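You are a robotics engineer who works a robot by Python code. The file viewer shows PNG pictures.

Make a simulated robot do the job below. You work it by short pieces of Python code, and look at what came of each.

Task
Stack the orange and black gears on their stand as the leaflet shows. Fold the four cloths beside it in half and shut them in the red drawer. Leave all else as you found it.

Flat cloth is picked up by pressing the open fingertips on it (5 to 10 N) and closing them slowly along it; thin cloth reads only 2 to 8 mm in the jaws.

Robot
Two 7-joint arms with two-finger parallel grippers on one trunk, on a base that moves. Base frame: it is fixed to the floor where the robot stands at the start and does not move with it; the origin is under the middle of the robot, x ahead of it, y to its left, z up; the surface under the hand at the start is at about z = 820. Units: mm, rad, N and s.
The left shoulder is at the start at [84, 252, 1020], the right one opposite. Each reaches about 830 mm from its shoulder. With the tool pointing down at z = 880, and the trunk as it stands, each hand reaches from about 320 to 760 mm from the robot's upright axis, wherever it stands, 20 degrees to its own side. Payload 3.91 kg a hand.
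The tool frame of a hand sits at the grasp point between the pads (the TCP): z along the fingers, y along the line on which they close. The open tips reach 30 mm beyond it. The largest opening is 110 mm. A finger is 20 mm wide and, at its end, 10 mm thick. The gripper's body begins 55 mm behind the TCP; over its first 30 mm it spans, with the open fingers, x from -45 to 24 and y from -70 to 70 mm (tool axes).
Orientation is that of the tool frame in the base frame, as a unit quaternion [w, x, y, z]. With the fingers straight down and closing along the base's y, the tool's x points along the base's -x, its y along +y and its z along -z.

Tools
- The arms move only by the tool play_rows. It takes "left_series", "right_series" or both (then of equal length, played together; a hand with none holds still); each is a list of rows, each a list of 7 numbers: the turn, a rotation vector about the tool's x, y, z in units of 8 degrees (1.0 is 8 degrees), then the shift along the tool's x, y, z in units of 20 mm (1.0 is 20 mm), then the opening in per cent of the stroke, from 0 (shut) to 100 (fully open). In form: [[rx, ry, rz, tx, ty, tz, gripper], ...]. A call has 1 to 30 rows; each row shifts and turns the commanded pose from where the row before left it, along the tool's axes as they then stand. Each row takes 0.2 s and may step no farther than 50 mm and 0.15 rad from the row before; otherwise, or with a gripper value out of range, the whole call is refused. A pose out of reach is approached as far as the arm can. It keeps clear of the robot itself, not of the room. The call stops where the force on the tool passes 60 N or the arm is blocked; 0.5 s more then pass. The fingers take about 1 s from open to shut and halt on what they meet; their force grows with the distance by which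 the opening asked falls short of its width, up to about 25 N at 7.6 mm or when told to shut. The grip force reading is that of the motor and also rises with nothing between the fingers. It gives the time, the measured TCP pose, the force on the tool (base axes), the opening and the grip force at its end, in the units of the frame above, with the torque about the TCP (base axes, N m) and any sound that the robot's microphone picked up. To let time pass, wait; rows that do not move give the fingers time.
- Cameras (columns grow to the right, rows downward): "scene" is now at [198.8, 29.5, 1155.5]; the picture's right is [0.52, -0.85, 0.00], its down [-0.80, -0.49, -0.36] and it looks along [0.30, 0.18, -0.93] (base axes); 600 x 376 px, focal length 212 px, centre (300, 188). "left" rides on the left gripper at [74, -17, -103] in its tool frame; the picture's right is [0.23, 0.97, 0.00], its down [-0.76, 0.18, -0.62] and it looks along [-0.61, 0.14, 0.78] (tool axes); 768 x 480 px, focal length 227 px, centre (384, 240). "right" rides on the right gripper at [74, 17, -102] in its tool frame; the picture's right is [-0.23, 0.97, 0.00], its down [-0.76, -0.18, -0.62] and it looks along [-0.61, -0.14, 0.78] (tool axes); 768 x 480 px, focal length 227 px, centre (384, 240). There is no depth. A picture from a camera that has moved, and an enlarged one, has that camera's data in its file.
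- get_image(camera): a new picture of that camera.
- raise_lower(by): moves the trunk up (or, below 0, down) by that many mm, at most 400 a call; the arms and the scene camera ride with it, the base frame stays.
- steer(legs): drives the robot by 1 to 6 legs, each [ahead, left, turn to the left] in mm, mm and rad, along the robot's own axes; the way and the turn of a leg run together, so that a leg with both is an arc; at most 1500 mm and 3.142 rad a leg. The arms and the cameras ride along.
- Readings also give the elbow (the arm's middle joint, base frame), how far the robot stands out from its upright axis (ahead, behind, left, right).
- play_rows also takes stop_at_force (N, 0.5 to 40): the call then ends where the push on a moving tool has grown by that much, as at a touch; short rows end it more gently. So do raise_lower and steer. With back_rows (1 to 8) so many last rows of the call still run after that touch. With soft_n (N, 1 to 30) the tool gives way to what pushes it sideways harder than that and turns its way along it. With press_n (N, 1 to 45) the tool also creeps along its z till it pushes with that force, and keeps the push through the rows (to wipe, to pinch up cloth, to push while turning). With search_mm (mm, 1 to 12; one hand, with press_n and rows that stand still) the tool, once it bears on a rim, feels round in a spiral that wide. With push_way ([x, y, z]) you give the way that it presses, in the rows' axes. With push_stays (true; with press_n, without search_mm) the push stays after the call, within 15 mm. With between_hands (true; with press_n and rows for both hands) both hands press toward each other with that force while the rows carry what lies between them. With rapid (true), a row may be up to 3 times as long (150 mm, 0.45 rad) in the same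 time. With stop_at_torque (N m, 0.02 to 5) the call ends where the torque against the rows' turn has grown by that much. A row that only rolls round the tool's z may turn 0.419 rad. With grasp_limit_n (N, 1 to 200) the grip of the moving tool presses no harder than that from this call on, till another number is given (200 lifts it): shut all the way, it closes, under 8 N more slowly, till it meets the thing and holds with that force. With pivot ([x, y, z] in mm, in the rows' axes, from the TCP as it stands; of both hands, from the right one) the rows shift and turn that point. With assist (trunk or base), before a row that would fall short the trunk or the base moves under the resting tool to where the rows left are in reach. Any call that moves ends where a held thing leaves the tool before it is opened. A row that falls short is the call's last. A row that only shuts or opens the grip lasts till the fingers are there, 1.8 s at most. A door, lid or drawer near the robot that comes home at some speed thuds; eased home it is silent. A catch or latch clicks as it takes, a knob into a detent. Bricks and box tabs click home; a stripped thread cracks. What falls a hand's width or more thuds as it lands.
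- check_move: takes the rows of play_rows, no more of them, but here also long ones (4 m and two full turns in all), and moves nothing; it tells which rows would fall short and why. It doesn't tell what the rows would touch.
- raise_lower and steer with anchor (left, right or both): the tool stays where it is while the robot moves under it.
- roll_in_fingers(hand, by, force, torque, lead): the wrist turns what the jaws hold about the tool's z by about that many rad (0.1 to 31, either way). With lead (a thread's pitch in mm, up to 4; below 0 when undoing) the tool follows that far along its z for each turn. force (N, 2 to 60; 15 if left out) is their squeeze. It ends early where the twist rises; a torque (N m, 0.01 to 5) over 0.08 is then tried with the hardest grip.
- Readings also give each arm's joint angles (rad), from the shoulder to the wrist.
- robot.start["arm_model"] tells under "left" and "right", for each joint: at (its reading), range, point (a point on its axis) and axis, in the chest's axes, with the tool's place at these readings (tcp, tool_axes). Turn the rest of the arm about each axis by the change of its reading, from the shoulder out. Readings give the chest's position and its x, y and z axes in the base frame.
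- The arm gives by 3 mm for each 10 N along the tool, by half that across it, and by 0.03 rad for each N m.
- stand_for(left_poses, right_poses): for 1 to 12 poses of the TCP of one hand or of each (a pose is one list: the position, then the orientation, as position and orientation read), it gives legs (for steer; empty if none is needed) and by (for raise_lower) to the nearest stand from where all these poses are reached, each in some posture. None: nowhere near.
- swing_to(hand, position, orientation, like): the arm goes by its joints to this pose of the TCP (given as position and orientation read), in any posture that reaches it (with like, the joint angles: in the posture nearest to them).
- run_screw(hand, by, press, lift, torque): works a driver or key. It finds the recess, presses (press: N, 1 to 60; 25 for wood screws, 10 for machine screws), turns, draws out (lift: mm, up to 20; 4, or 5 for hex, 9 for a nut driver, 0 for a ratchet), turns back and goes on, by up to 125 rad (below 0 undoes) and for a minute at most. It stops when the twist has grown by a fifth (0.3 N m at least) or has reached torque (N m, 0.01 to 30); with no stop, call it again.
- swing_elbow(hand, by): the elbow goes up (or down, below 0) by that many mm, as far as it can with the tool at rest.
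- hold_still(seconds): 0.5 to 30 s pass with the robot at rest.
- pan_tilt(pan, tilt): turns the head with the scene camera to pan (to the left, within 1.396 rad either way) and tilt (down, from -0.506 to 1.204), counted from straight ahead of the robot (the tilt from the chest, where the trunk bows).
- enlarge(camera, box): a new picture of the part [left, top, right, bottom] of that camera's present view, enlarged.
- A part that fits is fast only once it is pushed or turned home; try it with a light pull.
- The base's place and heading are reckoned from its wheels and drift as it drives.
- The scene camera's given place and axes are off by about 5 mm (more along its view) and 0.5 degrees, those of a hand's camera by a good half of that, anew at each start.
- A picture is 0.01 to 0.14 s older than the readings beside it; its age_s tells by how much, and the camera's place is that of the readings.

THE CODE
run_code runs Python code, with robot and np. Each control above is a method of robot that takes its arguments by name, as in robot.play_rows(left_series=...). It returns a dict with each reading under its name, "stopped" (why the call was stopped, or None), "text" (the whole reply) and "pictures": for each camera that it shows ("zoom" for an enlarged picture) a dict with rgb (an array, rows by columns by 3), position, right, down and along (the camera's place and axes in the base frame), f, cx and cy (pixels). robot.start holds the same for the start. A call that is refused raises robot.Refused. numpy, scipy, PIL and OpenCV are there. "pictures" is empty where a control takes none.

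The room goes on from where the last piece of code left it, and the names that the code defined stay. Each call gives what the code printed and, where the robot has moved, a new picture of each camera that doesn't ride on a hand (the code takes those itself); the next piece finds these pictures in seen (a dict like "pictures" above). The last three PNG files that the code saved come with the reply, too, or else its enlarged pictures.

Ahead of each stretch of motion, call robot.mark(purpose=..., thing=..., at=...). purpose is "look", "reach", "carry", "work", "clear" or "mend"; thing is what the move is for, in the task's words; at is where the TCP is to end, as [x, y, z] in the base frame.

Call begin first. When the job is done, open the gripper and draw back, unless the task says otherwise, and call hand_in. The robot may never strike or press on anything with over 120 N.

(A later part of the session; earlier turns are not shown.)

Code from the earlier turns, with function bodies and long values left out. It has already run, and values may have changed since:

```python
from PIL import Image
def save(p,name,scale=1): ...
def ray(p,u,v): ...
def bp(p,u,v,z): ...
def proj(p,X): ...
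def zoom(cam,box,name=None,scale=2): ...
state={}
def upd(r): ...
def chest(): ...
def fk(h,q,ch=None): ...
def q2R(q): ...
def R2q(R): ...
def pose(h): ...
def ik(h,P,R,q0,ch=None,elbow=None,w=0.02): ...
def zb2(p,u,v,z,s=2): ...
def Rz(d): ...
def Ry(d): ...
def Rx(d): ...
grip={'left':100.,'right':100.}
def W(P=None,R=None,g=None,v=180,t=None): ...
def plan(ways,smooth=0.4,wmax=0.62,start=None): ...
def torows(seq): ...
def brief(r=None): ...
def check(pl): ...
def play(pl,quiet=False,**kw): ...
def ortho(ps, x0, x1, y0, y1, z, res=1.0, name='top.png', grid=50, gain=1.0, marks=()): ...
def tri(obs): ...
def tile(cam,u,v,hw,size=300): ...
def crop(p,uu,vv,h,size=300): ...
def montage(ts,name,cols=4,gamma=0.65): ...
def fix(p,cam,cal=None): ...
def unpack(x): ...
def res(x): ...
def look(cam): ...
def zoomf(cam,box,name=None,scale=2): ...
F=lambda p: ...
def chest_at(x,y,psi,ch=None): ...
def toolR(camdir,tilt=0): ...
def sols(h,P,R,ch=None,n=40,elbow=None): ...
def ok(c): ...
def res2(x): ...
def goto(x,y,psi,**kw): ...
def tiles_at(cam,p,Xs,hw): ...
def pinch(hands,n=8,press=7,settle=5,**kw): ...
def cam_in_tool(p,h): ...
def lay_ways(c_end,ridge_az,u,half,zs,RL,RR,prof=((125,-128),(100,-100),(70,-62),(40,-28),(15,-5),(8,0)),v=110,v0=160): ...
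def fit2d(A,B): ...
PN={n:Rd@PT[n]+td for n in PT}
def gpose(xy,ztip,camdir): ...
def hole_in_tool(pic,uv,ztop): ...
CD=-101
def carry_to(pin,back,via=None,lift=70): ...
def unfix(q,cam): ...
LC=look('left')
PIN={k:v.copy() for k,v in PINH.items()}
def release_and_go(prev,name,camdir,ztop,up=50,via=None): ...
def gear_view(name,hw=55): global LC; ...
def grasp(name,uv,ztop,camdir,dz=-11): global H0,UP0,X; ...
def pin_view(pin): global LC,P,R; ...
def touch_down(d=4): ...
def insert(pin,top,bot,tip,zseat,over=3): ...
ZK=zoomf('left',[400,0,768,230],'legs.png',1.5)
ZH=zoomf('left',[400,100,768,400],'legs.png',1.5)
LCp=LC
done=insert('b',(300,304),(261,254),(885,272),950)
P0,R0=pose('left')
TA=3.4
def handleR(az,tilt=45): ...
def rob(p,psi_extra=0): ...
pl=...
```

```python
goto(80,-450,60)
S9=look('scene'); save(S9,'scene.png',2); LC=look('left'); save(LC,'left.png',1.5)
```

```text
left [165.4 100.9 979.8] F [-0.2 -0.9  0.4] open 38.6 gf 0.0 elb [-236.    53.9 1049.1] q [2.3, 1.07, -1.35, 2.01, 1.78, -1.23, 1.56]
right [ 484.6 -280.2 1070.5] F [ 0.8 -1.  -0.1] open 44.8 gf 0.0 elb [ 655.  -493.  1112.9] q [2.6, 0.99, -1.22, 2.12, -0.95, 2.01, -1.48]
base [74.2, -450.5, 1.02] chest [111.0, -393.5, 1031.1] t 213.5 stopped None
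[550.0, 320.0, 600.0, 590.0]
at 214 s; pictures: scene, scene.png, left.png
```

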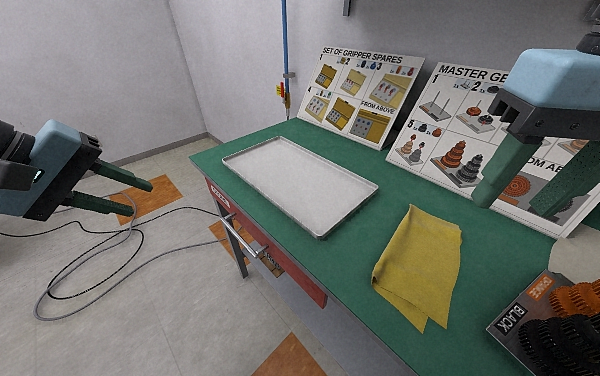

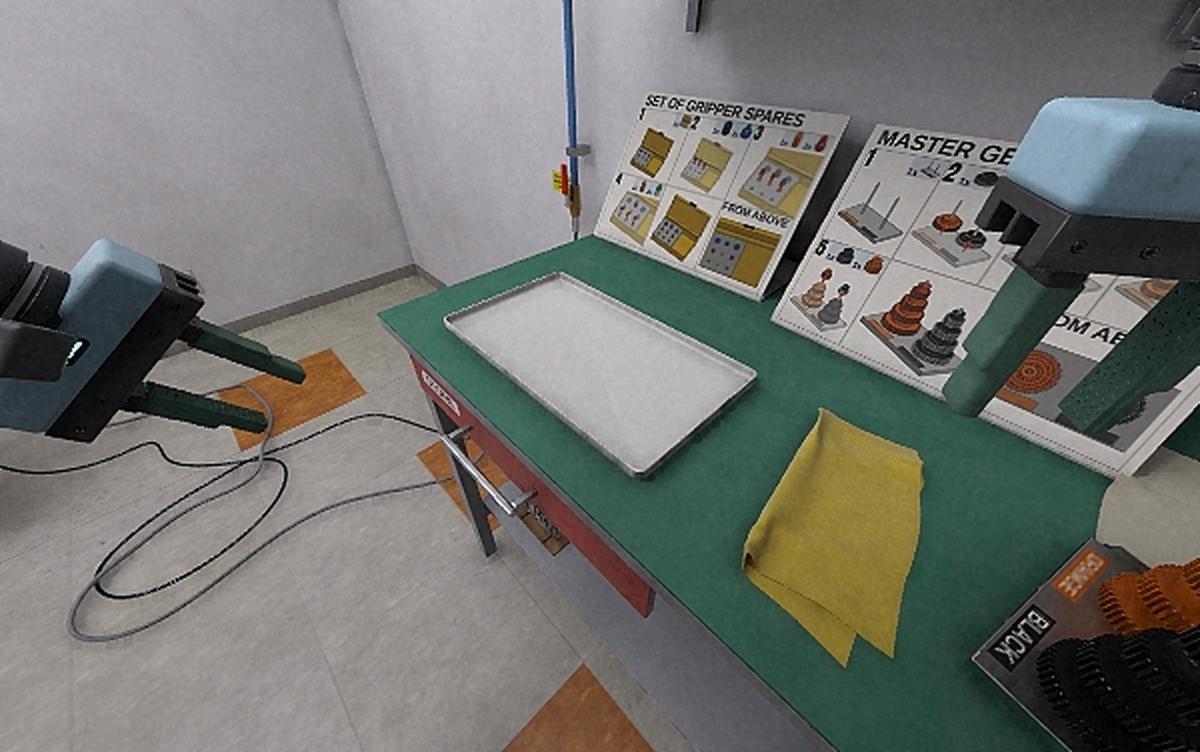

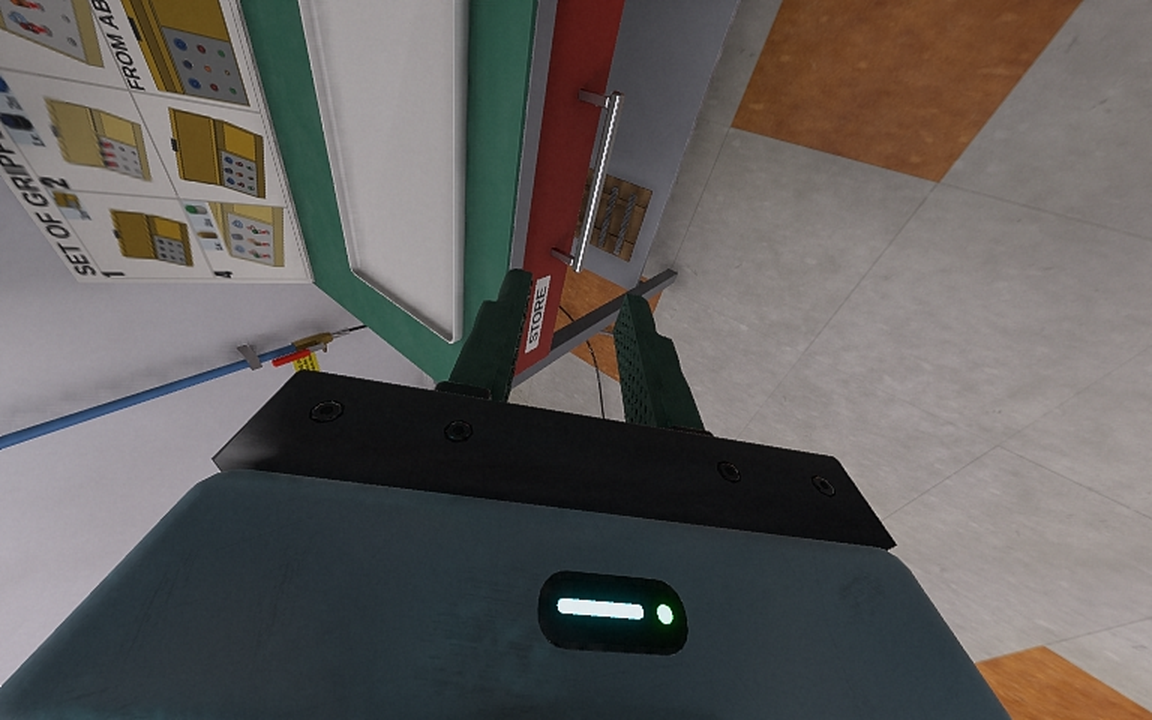

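```python
ts=[fix(tile('scene',*a),'scene') for a in [(260,252,16),(226,218,16),(324,300,16),(190,158,16)]]+[fix(tile('left',*a),'left') for a in [(403,67,22),(380,175,22),(360,215,35)]]+[fix(tile('scene',487,328,16),'scene')]
M=montage(ts,'m1.png')
```

```text
at 214 s; pictures: m1.png
```

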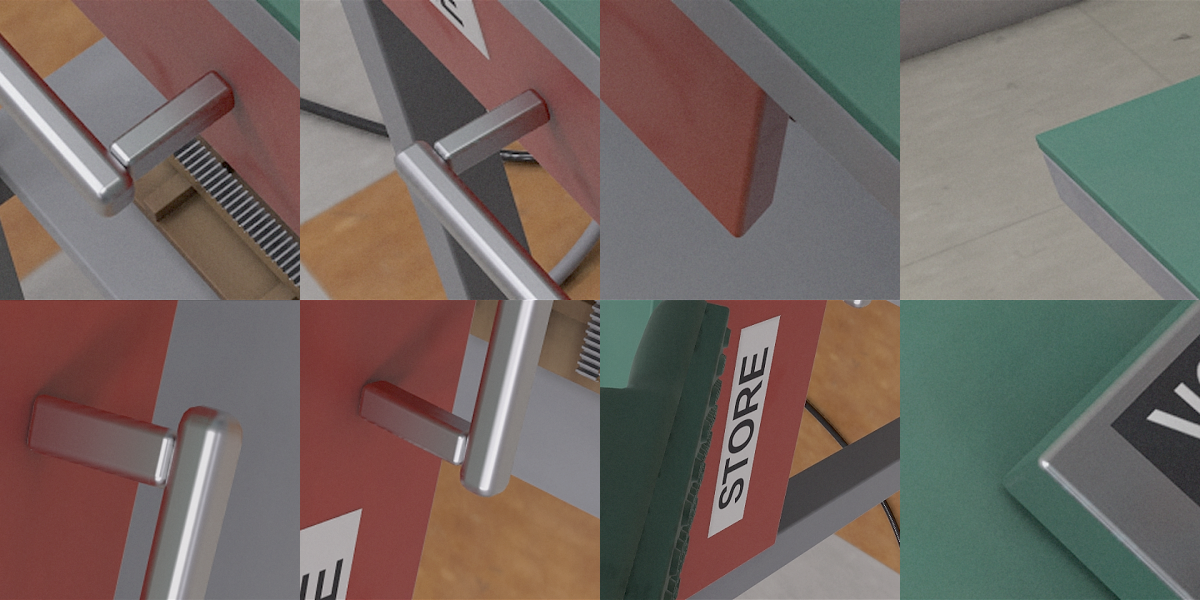

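```python
hR=tri([(M[0],114,194),(M[4],213,420)]); hL=tri([(M[1],415,154),(M[5],485,485)]); print(hR,hL)
pR=tri([(M[0],222,88),(M[4],33,425)]); pL=tri([(M[1],538,105),(M[5],368,398)]); print(pR,pL)
print('label',tri([(M[1],489,58),(M[5],362,509)]))
print('tc',bp(M[3],1036,135,819),PN['tc'],'pc',bp(M[7],1044,464,831.4),PN['pc'])
def on_plane(p,u,v,P0,n):
    o,d=ray(p,u,v); return o+d*((P0-o)@n)/(d@n)
dd=hL[0]-hR[0]; print('bar azimuth',np.degrees(np.arctan2(dd[1],dd[0]))-90)
nn=np.array([np.cos(np.radians(TA)),np.sin(np.radians(TA)),0])
print('front lower right',on_plane(M[2],737,236,pR[0],nn),'lower left',on_plane(M[6],776,543,pL[0],nn))
o,d=ray(M[4],172,500); print('bar width',np.linalg.norm(on_plane(M[4],166,500,hR[0],d)-on_plane(M[4],229,510,hR[0],d)))
```

```text
(array([318.9,  29.2, 729.4]), [3.6, 3.6]) (array([309.2, 201.9, 728.5]), [3.5, 3.5])
(array([360.1,  39.6, 728.6]), [2.5, 2.5]) (array([348.4, 194.5, 731.3]), [2.4, 2.4])
label (array([346.9, 229.1, 725.3]), [3.3, 3.3])
tc [325.6 451.  819. ] [331.3 452.8 819. ] pc [ 498.8 -359.5  831.4] [ 500.9 -357.2  831.4]
bar azimuth 3.214524167685667
front lower right [ 371.6 -153.9  702.2] lower left [337.3 381.4 683.4]
bar width 13.105534225412086
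at 214 s; pictures: none, as the robot has not moved
```

```python
HB=np.array([314,115,729.]); RH=handleR(TA,45)
Ppre=HB-16*RH[:,2]-45*RH[:,2]
pl=plan({'left':[W(Ppre-45*RH[:,2]+[0,0,15],RH,36,v=180),W(Ppre,RH,36,v=120)]})
if ok(check(pl)): play(pl)
LCh=look('left'); save(LCh,'left.png',1.5)
Mh=montage([fix(tile('left',*proj(LCh,X_),40,size=500),'left') for X_ in (hR[0],hL[0])],'m1.png',cols=2)
```

```text
10 rows; every row is in reach
left [271.4 112.9 771.4] F [-0.3 -1.   0.5] open 38.6 gf 0.1 elb [-166.1   71.   951.9] q [1.89, 0.84, -1.54, 1.83, 1.28, -0.67, 1.64]
right [ 484.8 -280.2 1070.2] F [ 0.8 -0.4  0.3] open 44.8 gf 0.0 elb [ 655.1 -492.9 1114.1] q [2.6, 0.99, -1.22, 2.12, -0.95, 2.0, -1.48]
base [74.3, -450.7, 1.02] chest [111.4, -394.0, 1032.1] t 216.0 stopped None
  > left joints allow a turn about the tool's z of: [6.283, -1.396]
at 216 s; pictures: scene, left.png, m1.png
```

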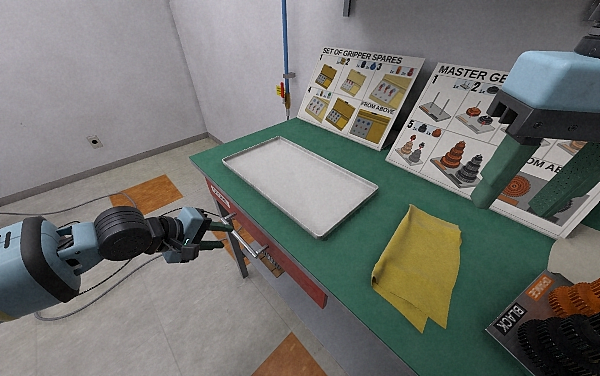

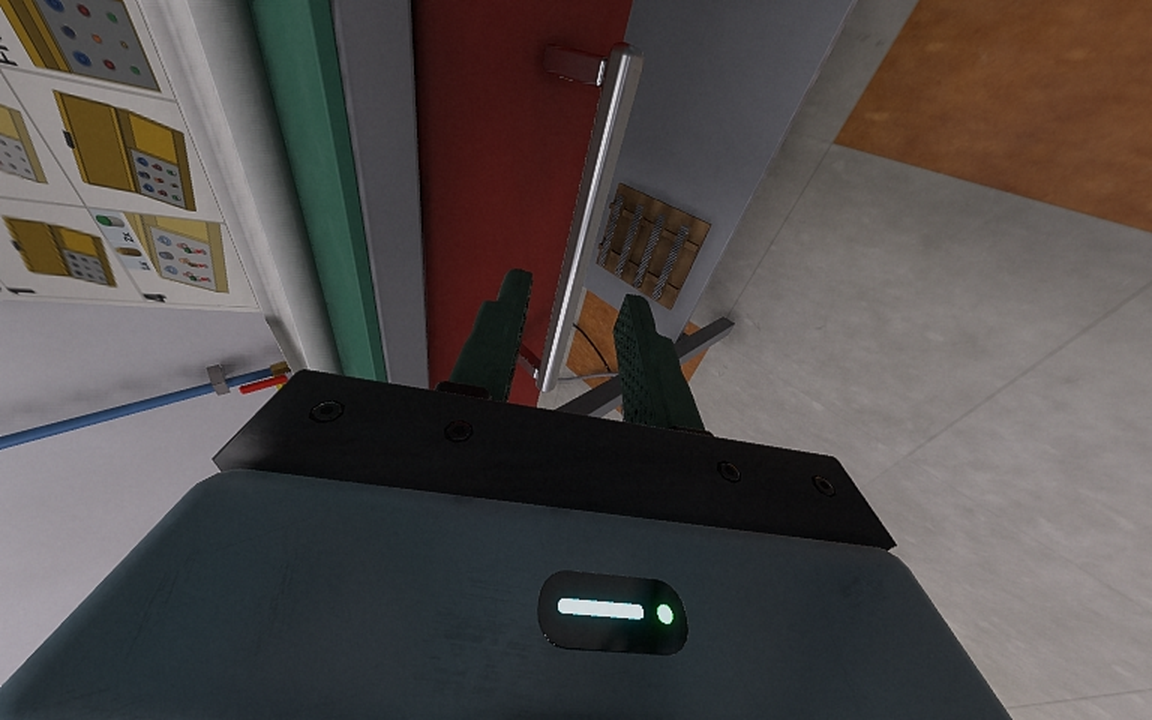

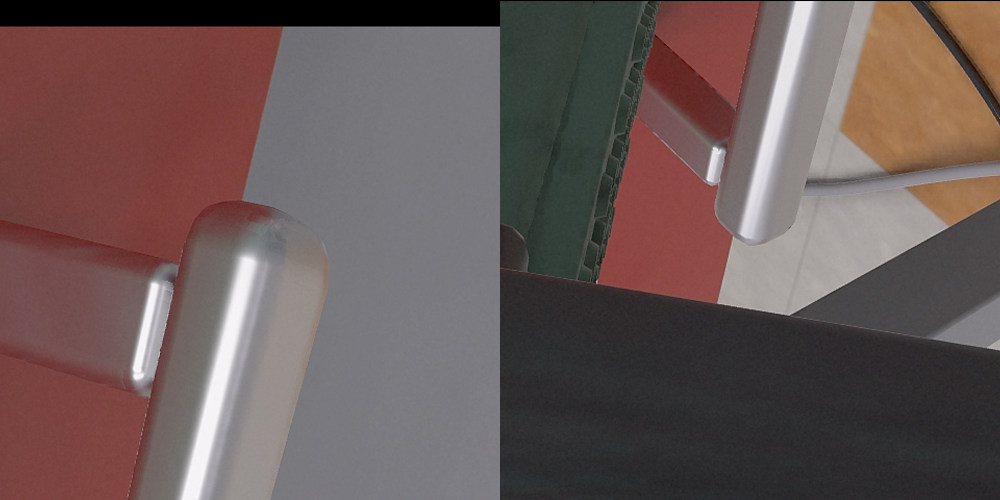

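```python
a=tri([(Mh[0],260,232),(M[4],213,420)]); b=tri([(Mh[1],756,218),(M[5],485,485)]); print(a,b)
HB2=(a[0]+b[0])/2; print(HB2)
if np.linalg.norm(HB2-HB)<10:
    Pg=HB2-15*RH[:,2]
    r=play(plan({'left':[W(Pg,RH,34,v=70)]},smooth=0.3),quiet=True); print(state['left_force'],r['stopped'])
    r=upd(robot.play_rows(left_series=[[0,0,0,0,0,0,0]])); grip['left']=0; print(state['left_opening'],state['left_force'])
    DA=np.array([np.cos(np.radians(TA)),np.sin(np.radians(TA)),0]); Pshut=pose('left')[0]; Rshut=pose('left')[1]
    robot.mark(purpose="work", thing="red drawer: pull it open", at=(Pshut-300*DA).round().tolist())
    r=play(plan({'left':[W(Pshut-25*DA,None,v=30)]},smooth=0.2),stop_at_force=22)
save(look('left'),'left.png',1.5)
```

```text
(array([309.3,  28.1, 740.2]), [0.5, 0.5]) (array([311.5, 202.1, 722.6]), [2.4, 2.4])
[310.4 115.1 731.4]
[-0.1, -0.9, 0.5] None
16.5 [0.1, 0.1, 1.3]
left [276.3 112.6 743.4] F [4.1 1.6 1.5] open 16.8 gf 24.8 elb [-160.    67.8  935.3] q [1.82, 0.81, -1.54, 1.79, 1.24, -0.62, 1.63]
right [ 485.  -280.2 1070.3] F [ 0.4 -0.4 -0.2] open 44.8 gf 0.0 elb [ 655.1 -492.9 1114.1] q [2.6, 0.99, -1.22, 2.12, -0.95, 2.0, -1.48]
base [74.3, -450.6, 1.02] chest [111.6, -394.0, 1032.1] t 219.6 stopped None
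  > left joints allow a turn about the tool's z of: [6.283, -1.396]
at 220 s; pictures: scene, left.png
```

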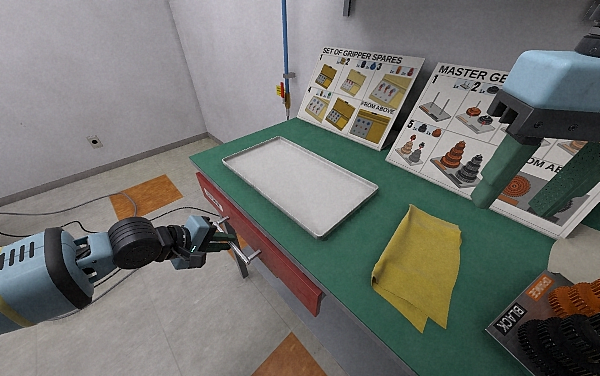

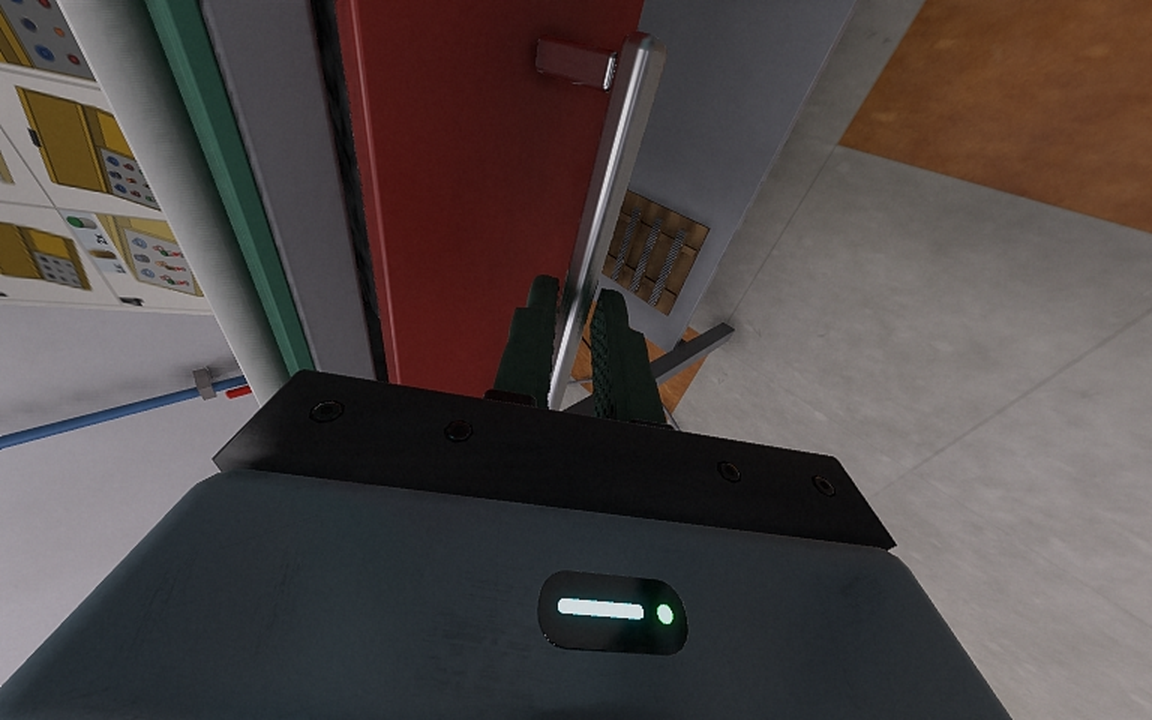

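```python
pl=plan({'left':[W(Pshut-190*DA,None,v=100)]},smooth=0.4)
check(plan({'left':[W(Pshut-380*DA,None,v=100)]}))
r=play(pl,soft_n=6)
if not r['stopped']:
    Pn=pose('left')[0]
    r=play(plan({'left':[W(Pn-150*DA,None,v=60)]},smooth=0.2),stop_at_force=9)
print('travel',(Pshut-pose('left')[0])@DA,pose('left')[0]-Pshut)
save(look('scene'),'scene.png',2)
```

```text
20 rows; every row is in reach
left [109.3 101.6 742.9] F [ 3.5 -0.7 -0.6] open 16.8 gf 25.2 elb [-307.     4.9  969. ] q [1.71, 1.3, -1.51, 2.07, 1.52, -0.51, 1.24]
right [ 485.  -280.4 1070.3] F [ 0.5 -0.7  0.1] open 44.8 gf 0.1 elb [ 655.1 -492.9 1114.1] q [2.6, 0.99, -1.22, 2.12, -0.95, 2.0, -1.48]
base [74.3, -450.7, 1.02] chest [111.6, -394.1, 1032.1] t 222.2 stopped None
  > left joints allow a turn about the tool's z of: [4.189, -1.745]
left [-39.5  91.2 743.6] F [ 3.7 -0.9 -4.3] open 16.8 gf 25.3 elb [-385.1  -83.1 1029. ] q [1.6, 1.7, -1.54, 2.1, 2.16, -0.49, 0.46]
right [ 485.  -280.2 1070.3] F [ 0.3 -0.8  0.2] open 44.8 gf 0.1 elb [ 655.1 -492.9 1114.1] q [2.6, 0.99, -1.22, 2.12, -0.95, 2.0, -1.48]
base [74.3, -450.7, 1.02] chest [111.6, -394.0, 1032.1] t 228.6 stopped None
  > left joints allow a turn about the tool's z of: [3.491, -2.618]
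travel 340.36629215515785 [-339.6  -23.     0. ]
at 229 s; pictures: scene, scene.png
```

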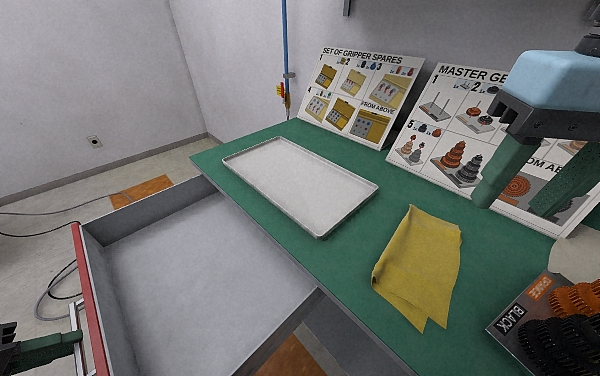

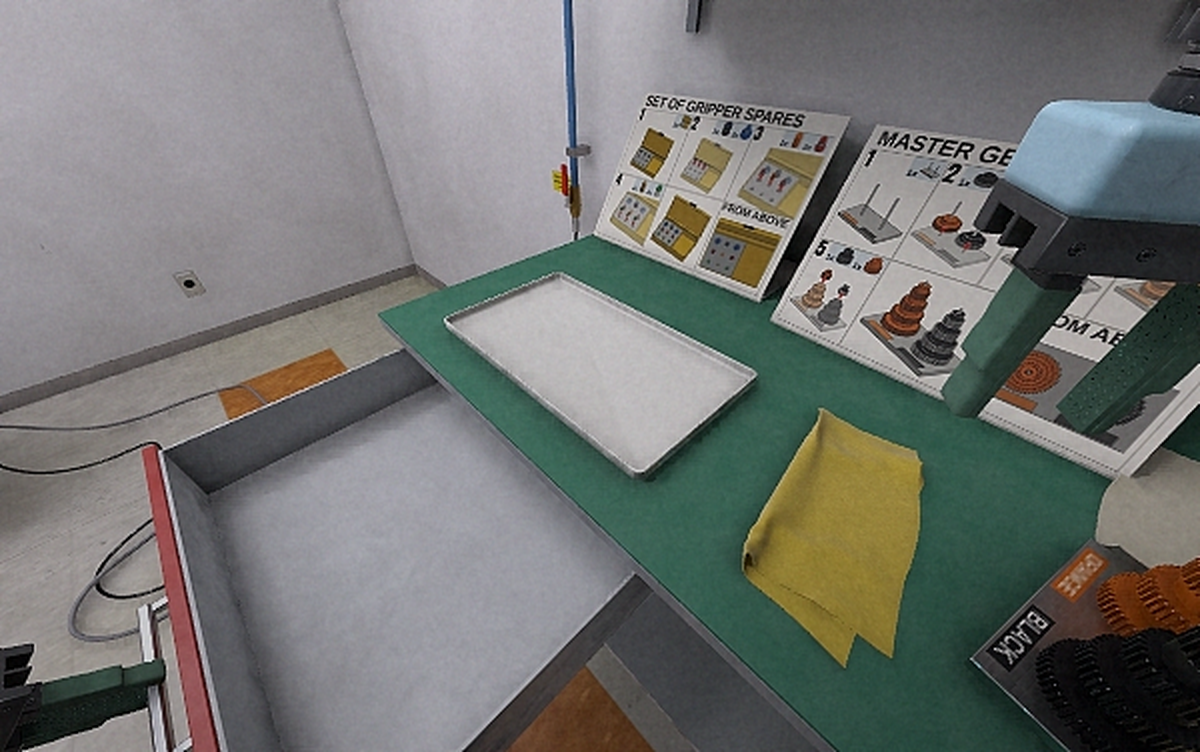

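```python
S10=look('scene'); LC=look('left'); save(LC,'left.png',1.5)
zd=zoomf('scene',[50,160,350,376],'z1.png')
for z in (765,775,785): print(z,'far top',bp(S10,162/2,451/2,z),bp(S10,405/2,349/2,z),'near top',bp(S10,637/2,574/2,z),bp(S10,457/2,750/2,z),'red top',bp(S10,142/2,449/2,z),bp(S10,196/2,750/2,z))
for z in (680,690,700): print(z,'floor corner',bp(S10,208/2,492/2,z),bp(S10,437/2,382/2,z))
print('table edge',bp(S10,400/2,338/2,819),bp(S10,835/2,750/2,819))
```

```text
765 far top [ 10.4 385.4 765. ] [338.6 403.  765. ] near top [ 375.6 -132.3  765. ] [ 174.2 -140.9  765. ] red top [ -9.6 406.7 765. ] [ 19.3 -10.7 765. ]
775 far top [ 15.2 370.5 775. ] [335.8 387.6 775. ] near top [ 371.9 -135.2  775. ] [ 175.2 -143.7  775. ] red top [ -4.4 391.3 775. ] [ 23.9 -16.5 775. ]
785 far top [ 20.  355.5 785. ] [333.  372.3 785. ] near top [ 368.3 -138.2  785. ] [ 176.2 -146.5  785. ] red top [  0.9 375.9 785. ] [ 28.5 -22.3 785. ]
680 floor corner [ 17.4 373.8 680. ] [369.3 392.2 680. ]
690 floor corner [ 21.3 361.5 690. ] [366.4 379.6 690. ]
700 floor corner [ 25.1 349.3 700. ] [363.5 367.  700. ]
table edge [328.3 353.6 819. ] [ 375.9 -320.9  819. ]
at 229 s; pictures: left.png, z1.png
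```

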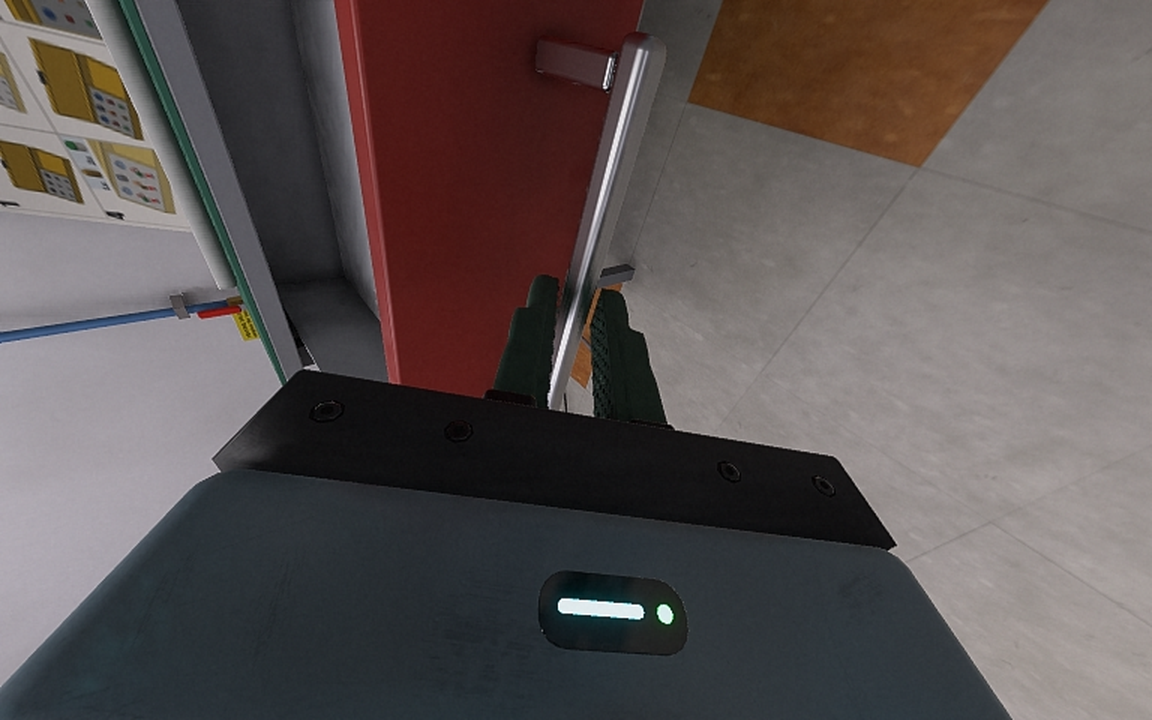

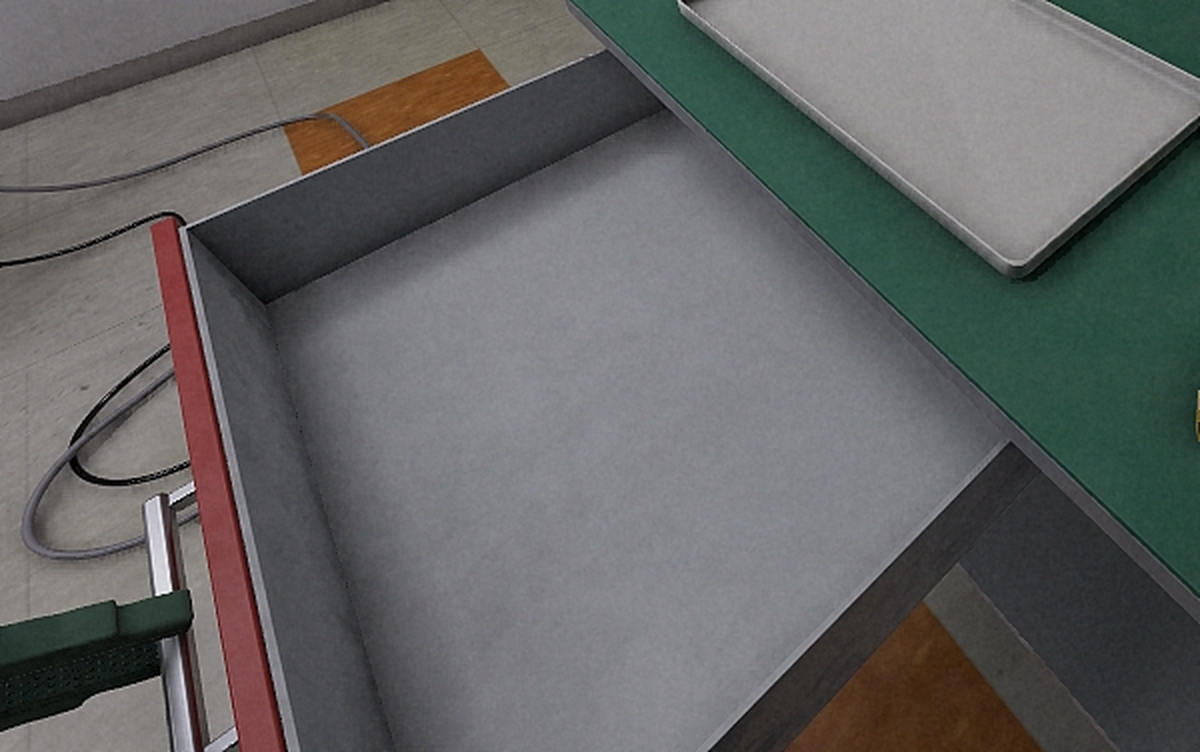

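```python
Popen,Ropen=pose('left')
robot.mark(purpose="clear", thing="handle of the red drawer", at=(Popen-50*Ropen[:,2]+[0,0,100]).round().tolist())
r=play(plan({'left':[W(Popen,Ropen,34,t=0.4),W(Popen,Ropen,34,t=0.2),W(Popen-50*Ropen[:,2],Ropen,34,v=110)]},smooth=0.2),quiet=True)
r=upd(robot.raise_lower(by=100,anchor='right')); brief(r); print(state['chest axes'],state['stands out'],state['trunk travel left (down, up)'])
print(fk('left',state['left_joint angles'])[2][1],fk('right',state['right_joint angles'])[2][1])
S11=look('scene'); save(S11,'scene.png',2)
zy=zoomf('scene',[300,200,560,376])
ortho([S11,zy],390,720,-380,-100,823,res=0.4,gain=1.6)
```

```text
left [-76.2  90.8 879.5] F [0.  0.2 0. ] open 37.8 gf 0.1 elb [-398.1 -111.  1164. ] q [1.21, 1.81, -1.2, 2.08, 2.39, -0.57, 0.29]
right [ 485.2 -280.1 1069.5] F [ 0.4 -0.9  0. ] open 44.8 gf 0.1 elb [ 656.2 -522.9 1172.1] q [2.34, 1.08, -1.36, 2.27, -1.17, 1.82, -1.54]
base [74.3, -450.6, 1.02] chest [102.6, -408.5, 1126.2] t 233.4 stopped None
[[0.4594, 0.7492, -0.4771], [-0.8525, 0.5227, 0.0001], [0.2494, 0.4067, 0.8788]] [420.0, 300.0, 640.0, 600.0] [-381.0, 134.0]
[-103.  -261.8 1116.7] [ 326.6 -525.2 1116.6]
at 233 s; pictures: scene, scene.png, top.png
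```

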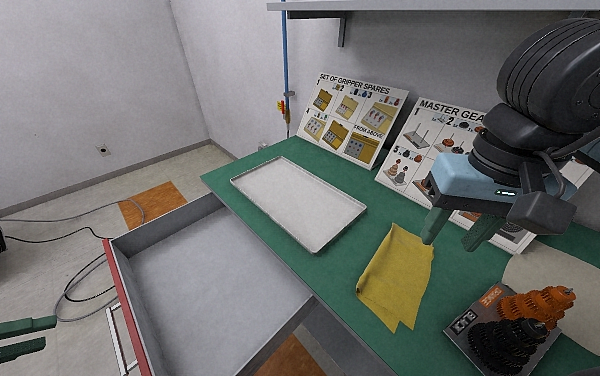

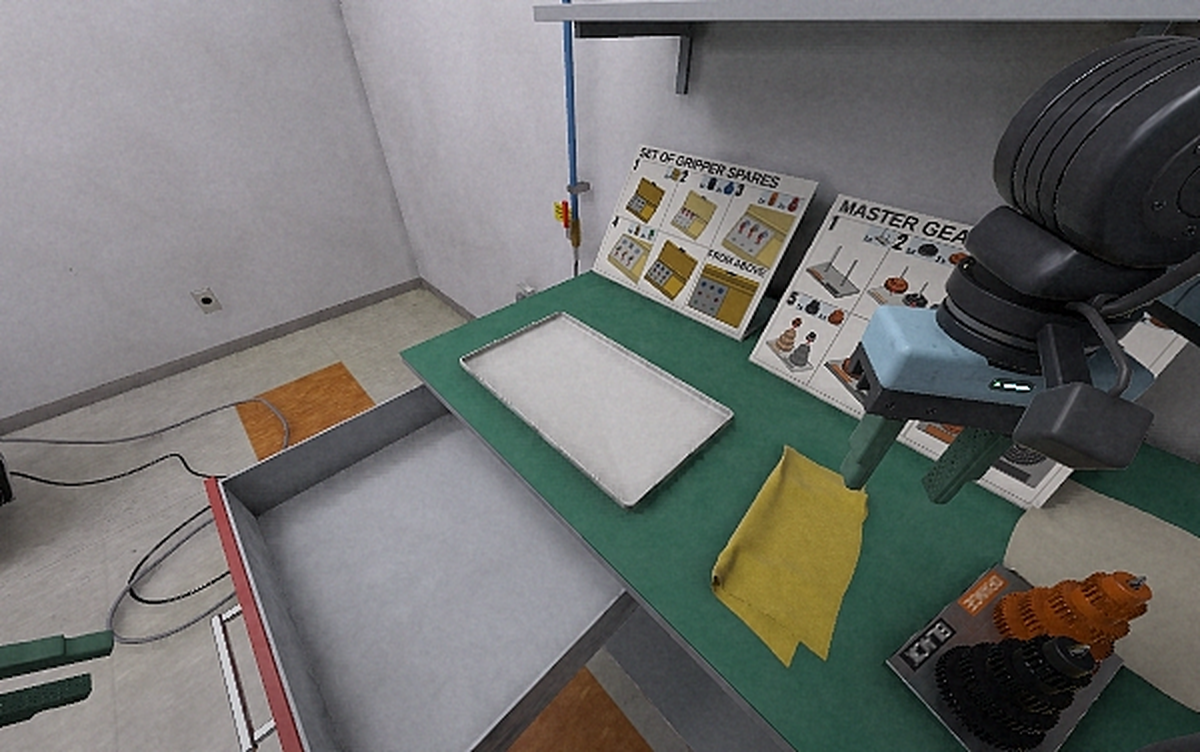

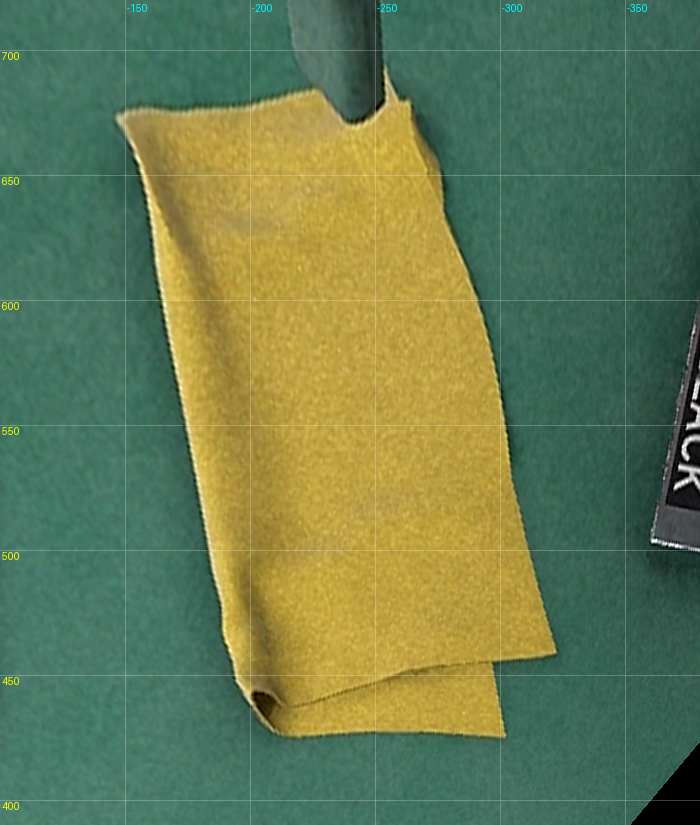

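```python
wall_n=np.array([np.cos(np.radians(TA)),np.sin(np.radians(TA)),0]); wp=bp(S11,421/2,286/2,0); print('back wall corner',wp)
print('bracket top at wall',on_plane(S11,690/2,30/2,wp,wall_n),'foot',on_plane(S11,683/2,92/2,wp,wall_n))
for z in (1380,1400,1420): print('shelf front',z,bp(S11,535/2,20/2,z),bp(S11,1100/2,20/2,z))
robot.mark(purpose="reach", thing="folded yellow cloth", at=[470,-200,853])
goto(170,-430,48)
S12=look('scene'); save(S12,'scene.png',2)
zy=zoomf('scene',[150,180,450,376])
ortho([S12,zy],390,720,-380,-100,823,res=0.4,gain=1.6);
```

```text
back wall corner [ 896.  2313.6    0. ]
bracket top at wall [1009.3  405.5 1284.4] foot [1009.3  406.7 1185. ]
shelf front 1380 [-34153.7 -52509.2   1380. ] [-48847.1  -7073.7   1380. ]
shelf front 1400 [-42816.8 -65677.2   1400. ] [-61215.   -8785.2   1400. ]
shelf front 1420 [-51479.8 -78845.2   1420. ] [-73583.  -10496.6   1420. ]
left [122.3 132.  880.3] F [-0.4  0.1  0.2] open 37.8 gf 0.1 elb [-231.    -9.1 1164. ] q [1.21, 1.81, -1.2, 2.08, 2.39, -0.57, 0.29]
right [ 607.5 -334.9 1069.8] F [ 0.8 -0.9  0.2] open 44.8 gf 0.1 elb [ 731.2 -603.9 1172. ] q [2.34, 1.08, -1.36, 2.27, -1.17, 1.82, -1.54]
base [175.7, -426.3, 0.837] chest [207.9, -391.1, 1126.1] t 235.0 stopped None
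[420.0, 300.0, 640.0, 600.0]
at 235 s; pictures: scene, scene.png, top.png
```

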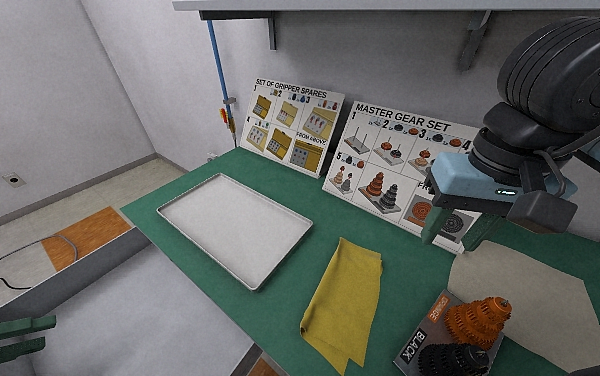

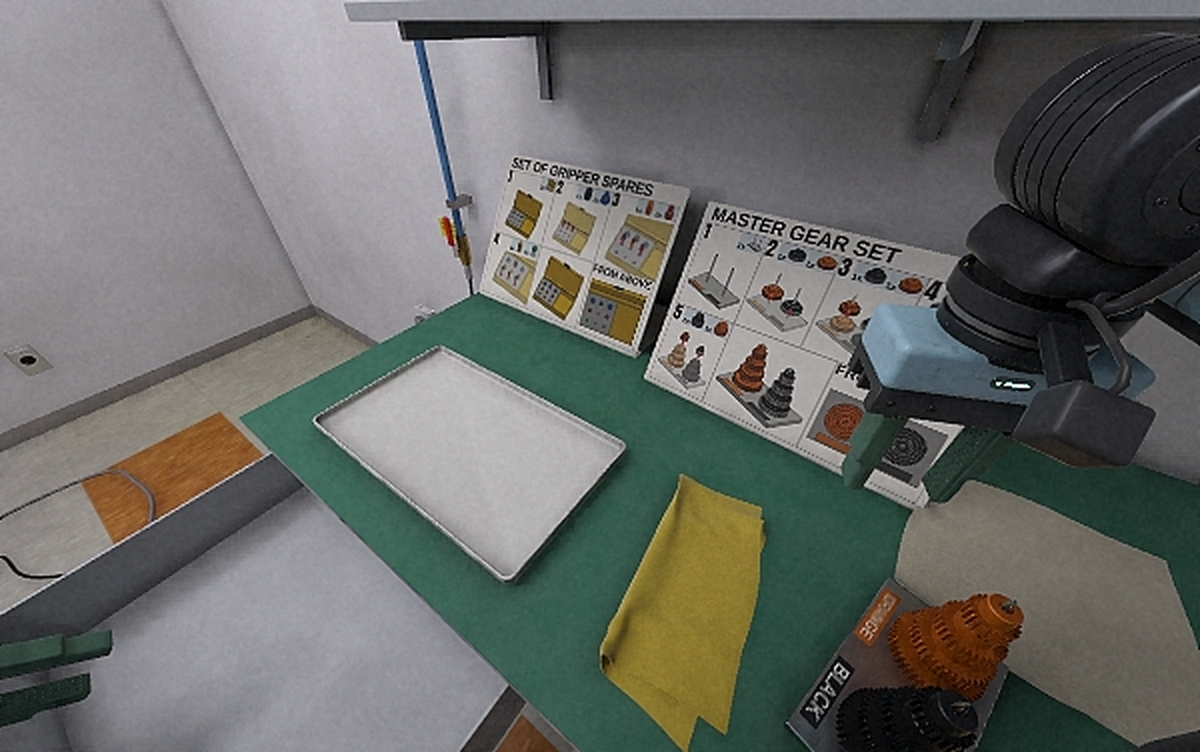

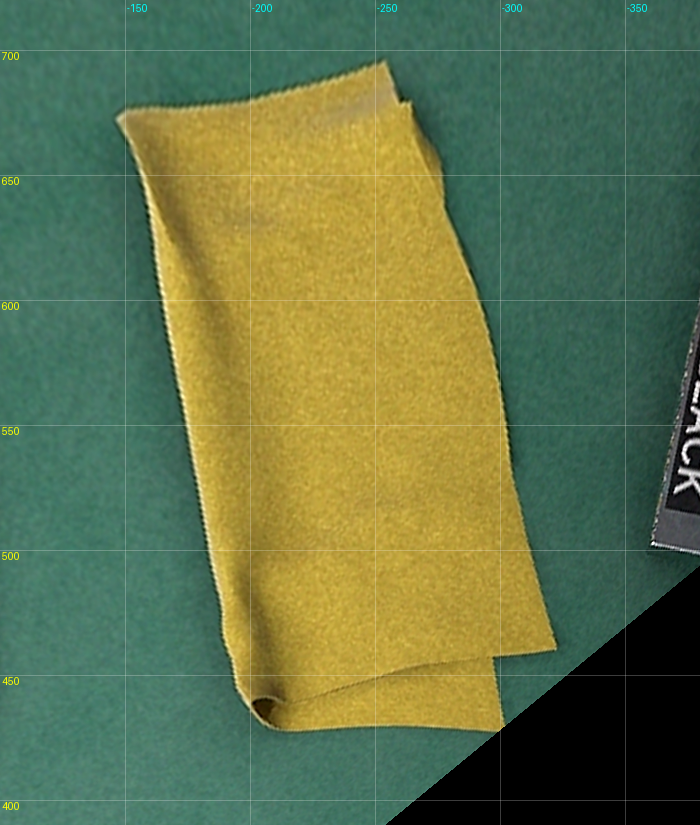

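```python
print('shelf corner',tri([(S11,535/2,20/2),(S12,348/2,21/2)]),'bracket nose',tri([(S11,575/2,37/2),(S12,401/2,40/2)]),tri([(S11,683/2,92/2),(S12,546/2,98/2)]))
def uv2(az): return np.array([np.cos(np.radians(az)),np.sin(np.radians(az)),0])
AZ=10.5; a_=uv2(AZ); b_=uv2(AZ-90)       # along the crease; across, toward the open edges
cN=np.array([466,-190.5,0]); cF=np.array([640,-159,0])
def pinchR(camdir,roll=0):
    return toolR(camdir,0)@Rx(roll)
RY=toolR(AZ+180,0); print('tool y',RY[:,1])
# tool y points to +y (outside of the crease); a roll about tool x by +d tips +y toward tool z (down)
opN,opF=36,32
PN_=cN+b_*(opN/2-4); PF_=cF+b_*(20-opF/2)
RLp=pinchR(AZ+180,3.3); RRp=pinchR(AZ+180,3.3); print(RLp[:,1].round(3).tolist())
def tipat(p,z,R): return np.array([p[0],p[1],z])-30*R[:,2]
pl=plan({'left':[W([200,60,945],handleR(TA-25,28),opN/1.1),W(tipat(PN_,925,RLp)+[-40,25,0],toolR(AZ+186,0)),W(tipat(PN_,850,RLp),RLp,v=130)],
         'right':[W([620,-290,1050],toolR(200,0),opF/1.1),W(tipat(PF_,930,RRp),RRp),W(tipat(PF_,850,RRp),RRp,v=130)]},wmax=0.7)
c=check(pl)
for h in pl:
    q=state[h+'_joint angles']
    for s_ in pl[h][::3]+[pl[h][-1]]:
        q,e,pts=ik(h,s_[0],s_[1],q)
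    print(h,q.round(2).tolist(),pts[[1,3,5]].round().tolist())
```

```text
shelf corner (array([ 695.9,  463.2, 1299. ]), [0.6, 0.6]) bracket nose (array([ 744.8,  422.6, 1277.8]), [0.3, 0.3]) (array([1011.4,  408.4, 1184.1]), [0.6, 0.6])
tool y [-0.2  1.   0. ]
[-0.182, 0.982, -0.058]
19 rows; every row is in reach
left [1.8, 0.07, -1.47, 1.84, 1.36, -1.67, 1.08] [[32.0, -209.0, 1117.0], [252.0, 27.0, 1032.0], [466.0, -192.0, 1070.0]]
right [2.02, 0.62, -1.65, 1.73, -1.61, 1.53, -1.37] [[407.0, -547.0, 1116.0], [725.0, -445.0, 1100.0], [638.0, -150.0, 1070.0]]
at 235 s; pictures: scene
```

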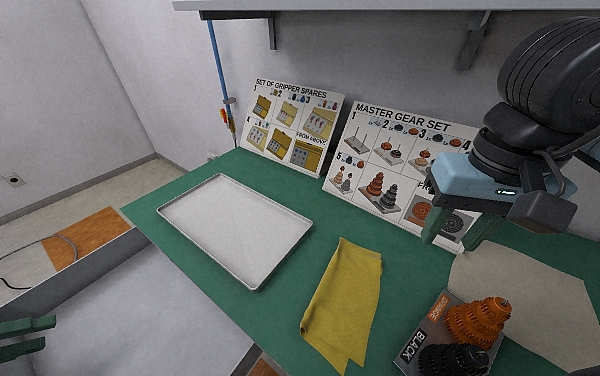

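```python
r=play(pl)
LC=look('left'); RC=look('right'); save(LC,'left.png',1.5); save(RC,'right.png',1.5)
ortho([LC],400,520,-260,-140,824,res=0.25,gain=1.6,grid=20,name='tl.png',marks=[cN]); ortho([RC],580,700,-230,-110,824,res=0.25,gain=1.6,grid=20,name='tr.png',marks=[cF])
Image.fromarray(np.hstack([np.array(Image.open('tl.png')),np.array(Image.open('tr.png'))])).save('top.png')
import os; os.remove('tl.png'); os.remove('tr.png')
```

```text
left [ 467.  -202.5  880.2] F [-0.9  0.1  0.4] open 34.7 gf 0.0 elb [ 252.9   30.  1042.2] q [1.84, 0.08, -1.5, 1.84, 1.38, -1.63, 1.09]
right [ 640.1 -160.8  880.4] F [ 0.9 -1.3 -0.2] open 31.6 gf 0.1 elb [ 724.1 -443.9 1097.9] q [2.01, 0.62, -1.63, 1.73, -1.62, 1.54, -1.38]
base [176.0, -426.2, 0.837] chest [207.6, -391.0, 1125.6] t 239.2 stopped None
  > left joints allow a turn about the tool's z of: [4.014, -1.92]
  > right joints allow a turn about the tool's z of: [4.363, -1.571]
at 239 s; pictures: scene, left.png, right.png, top.png
```

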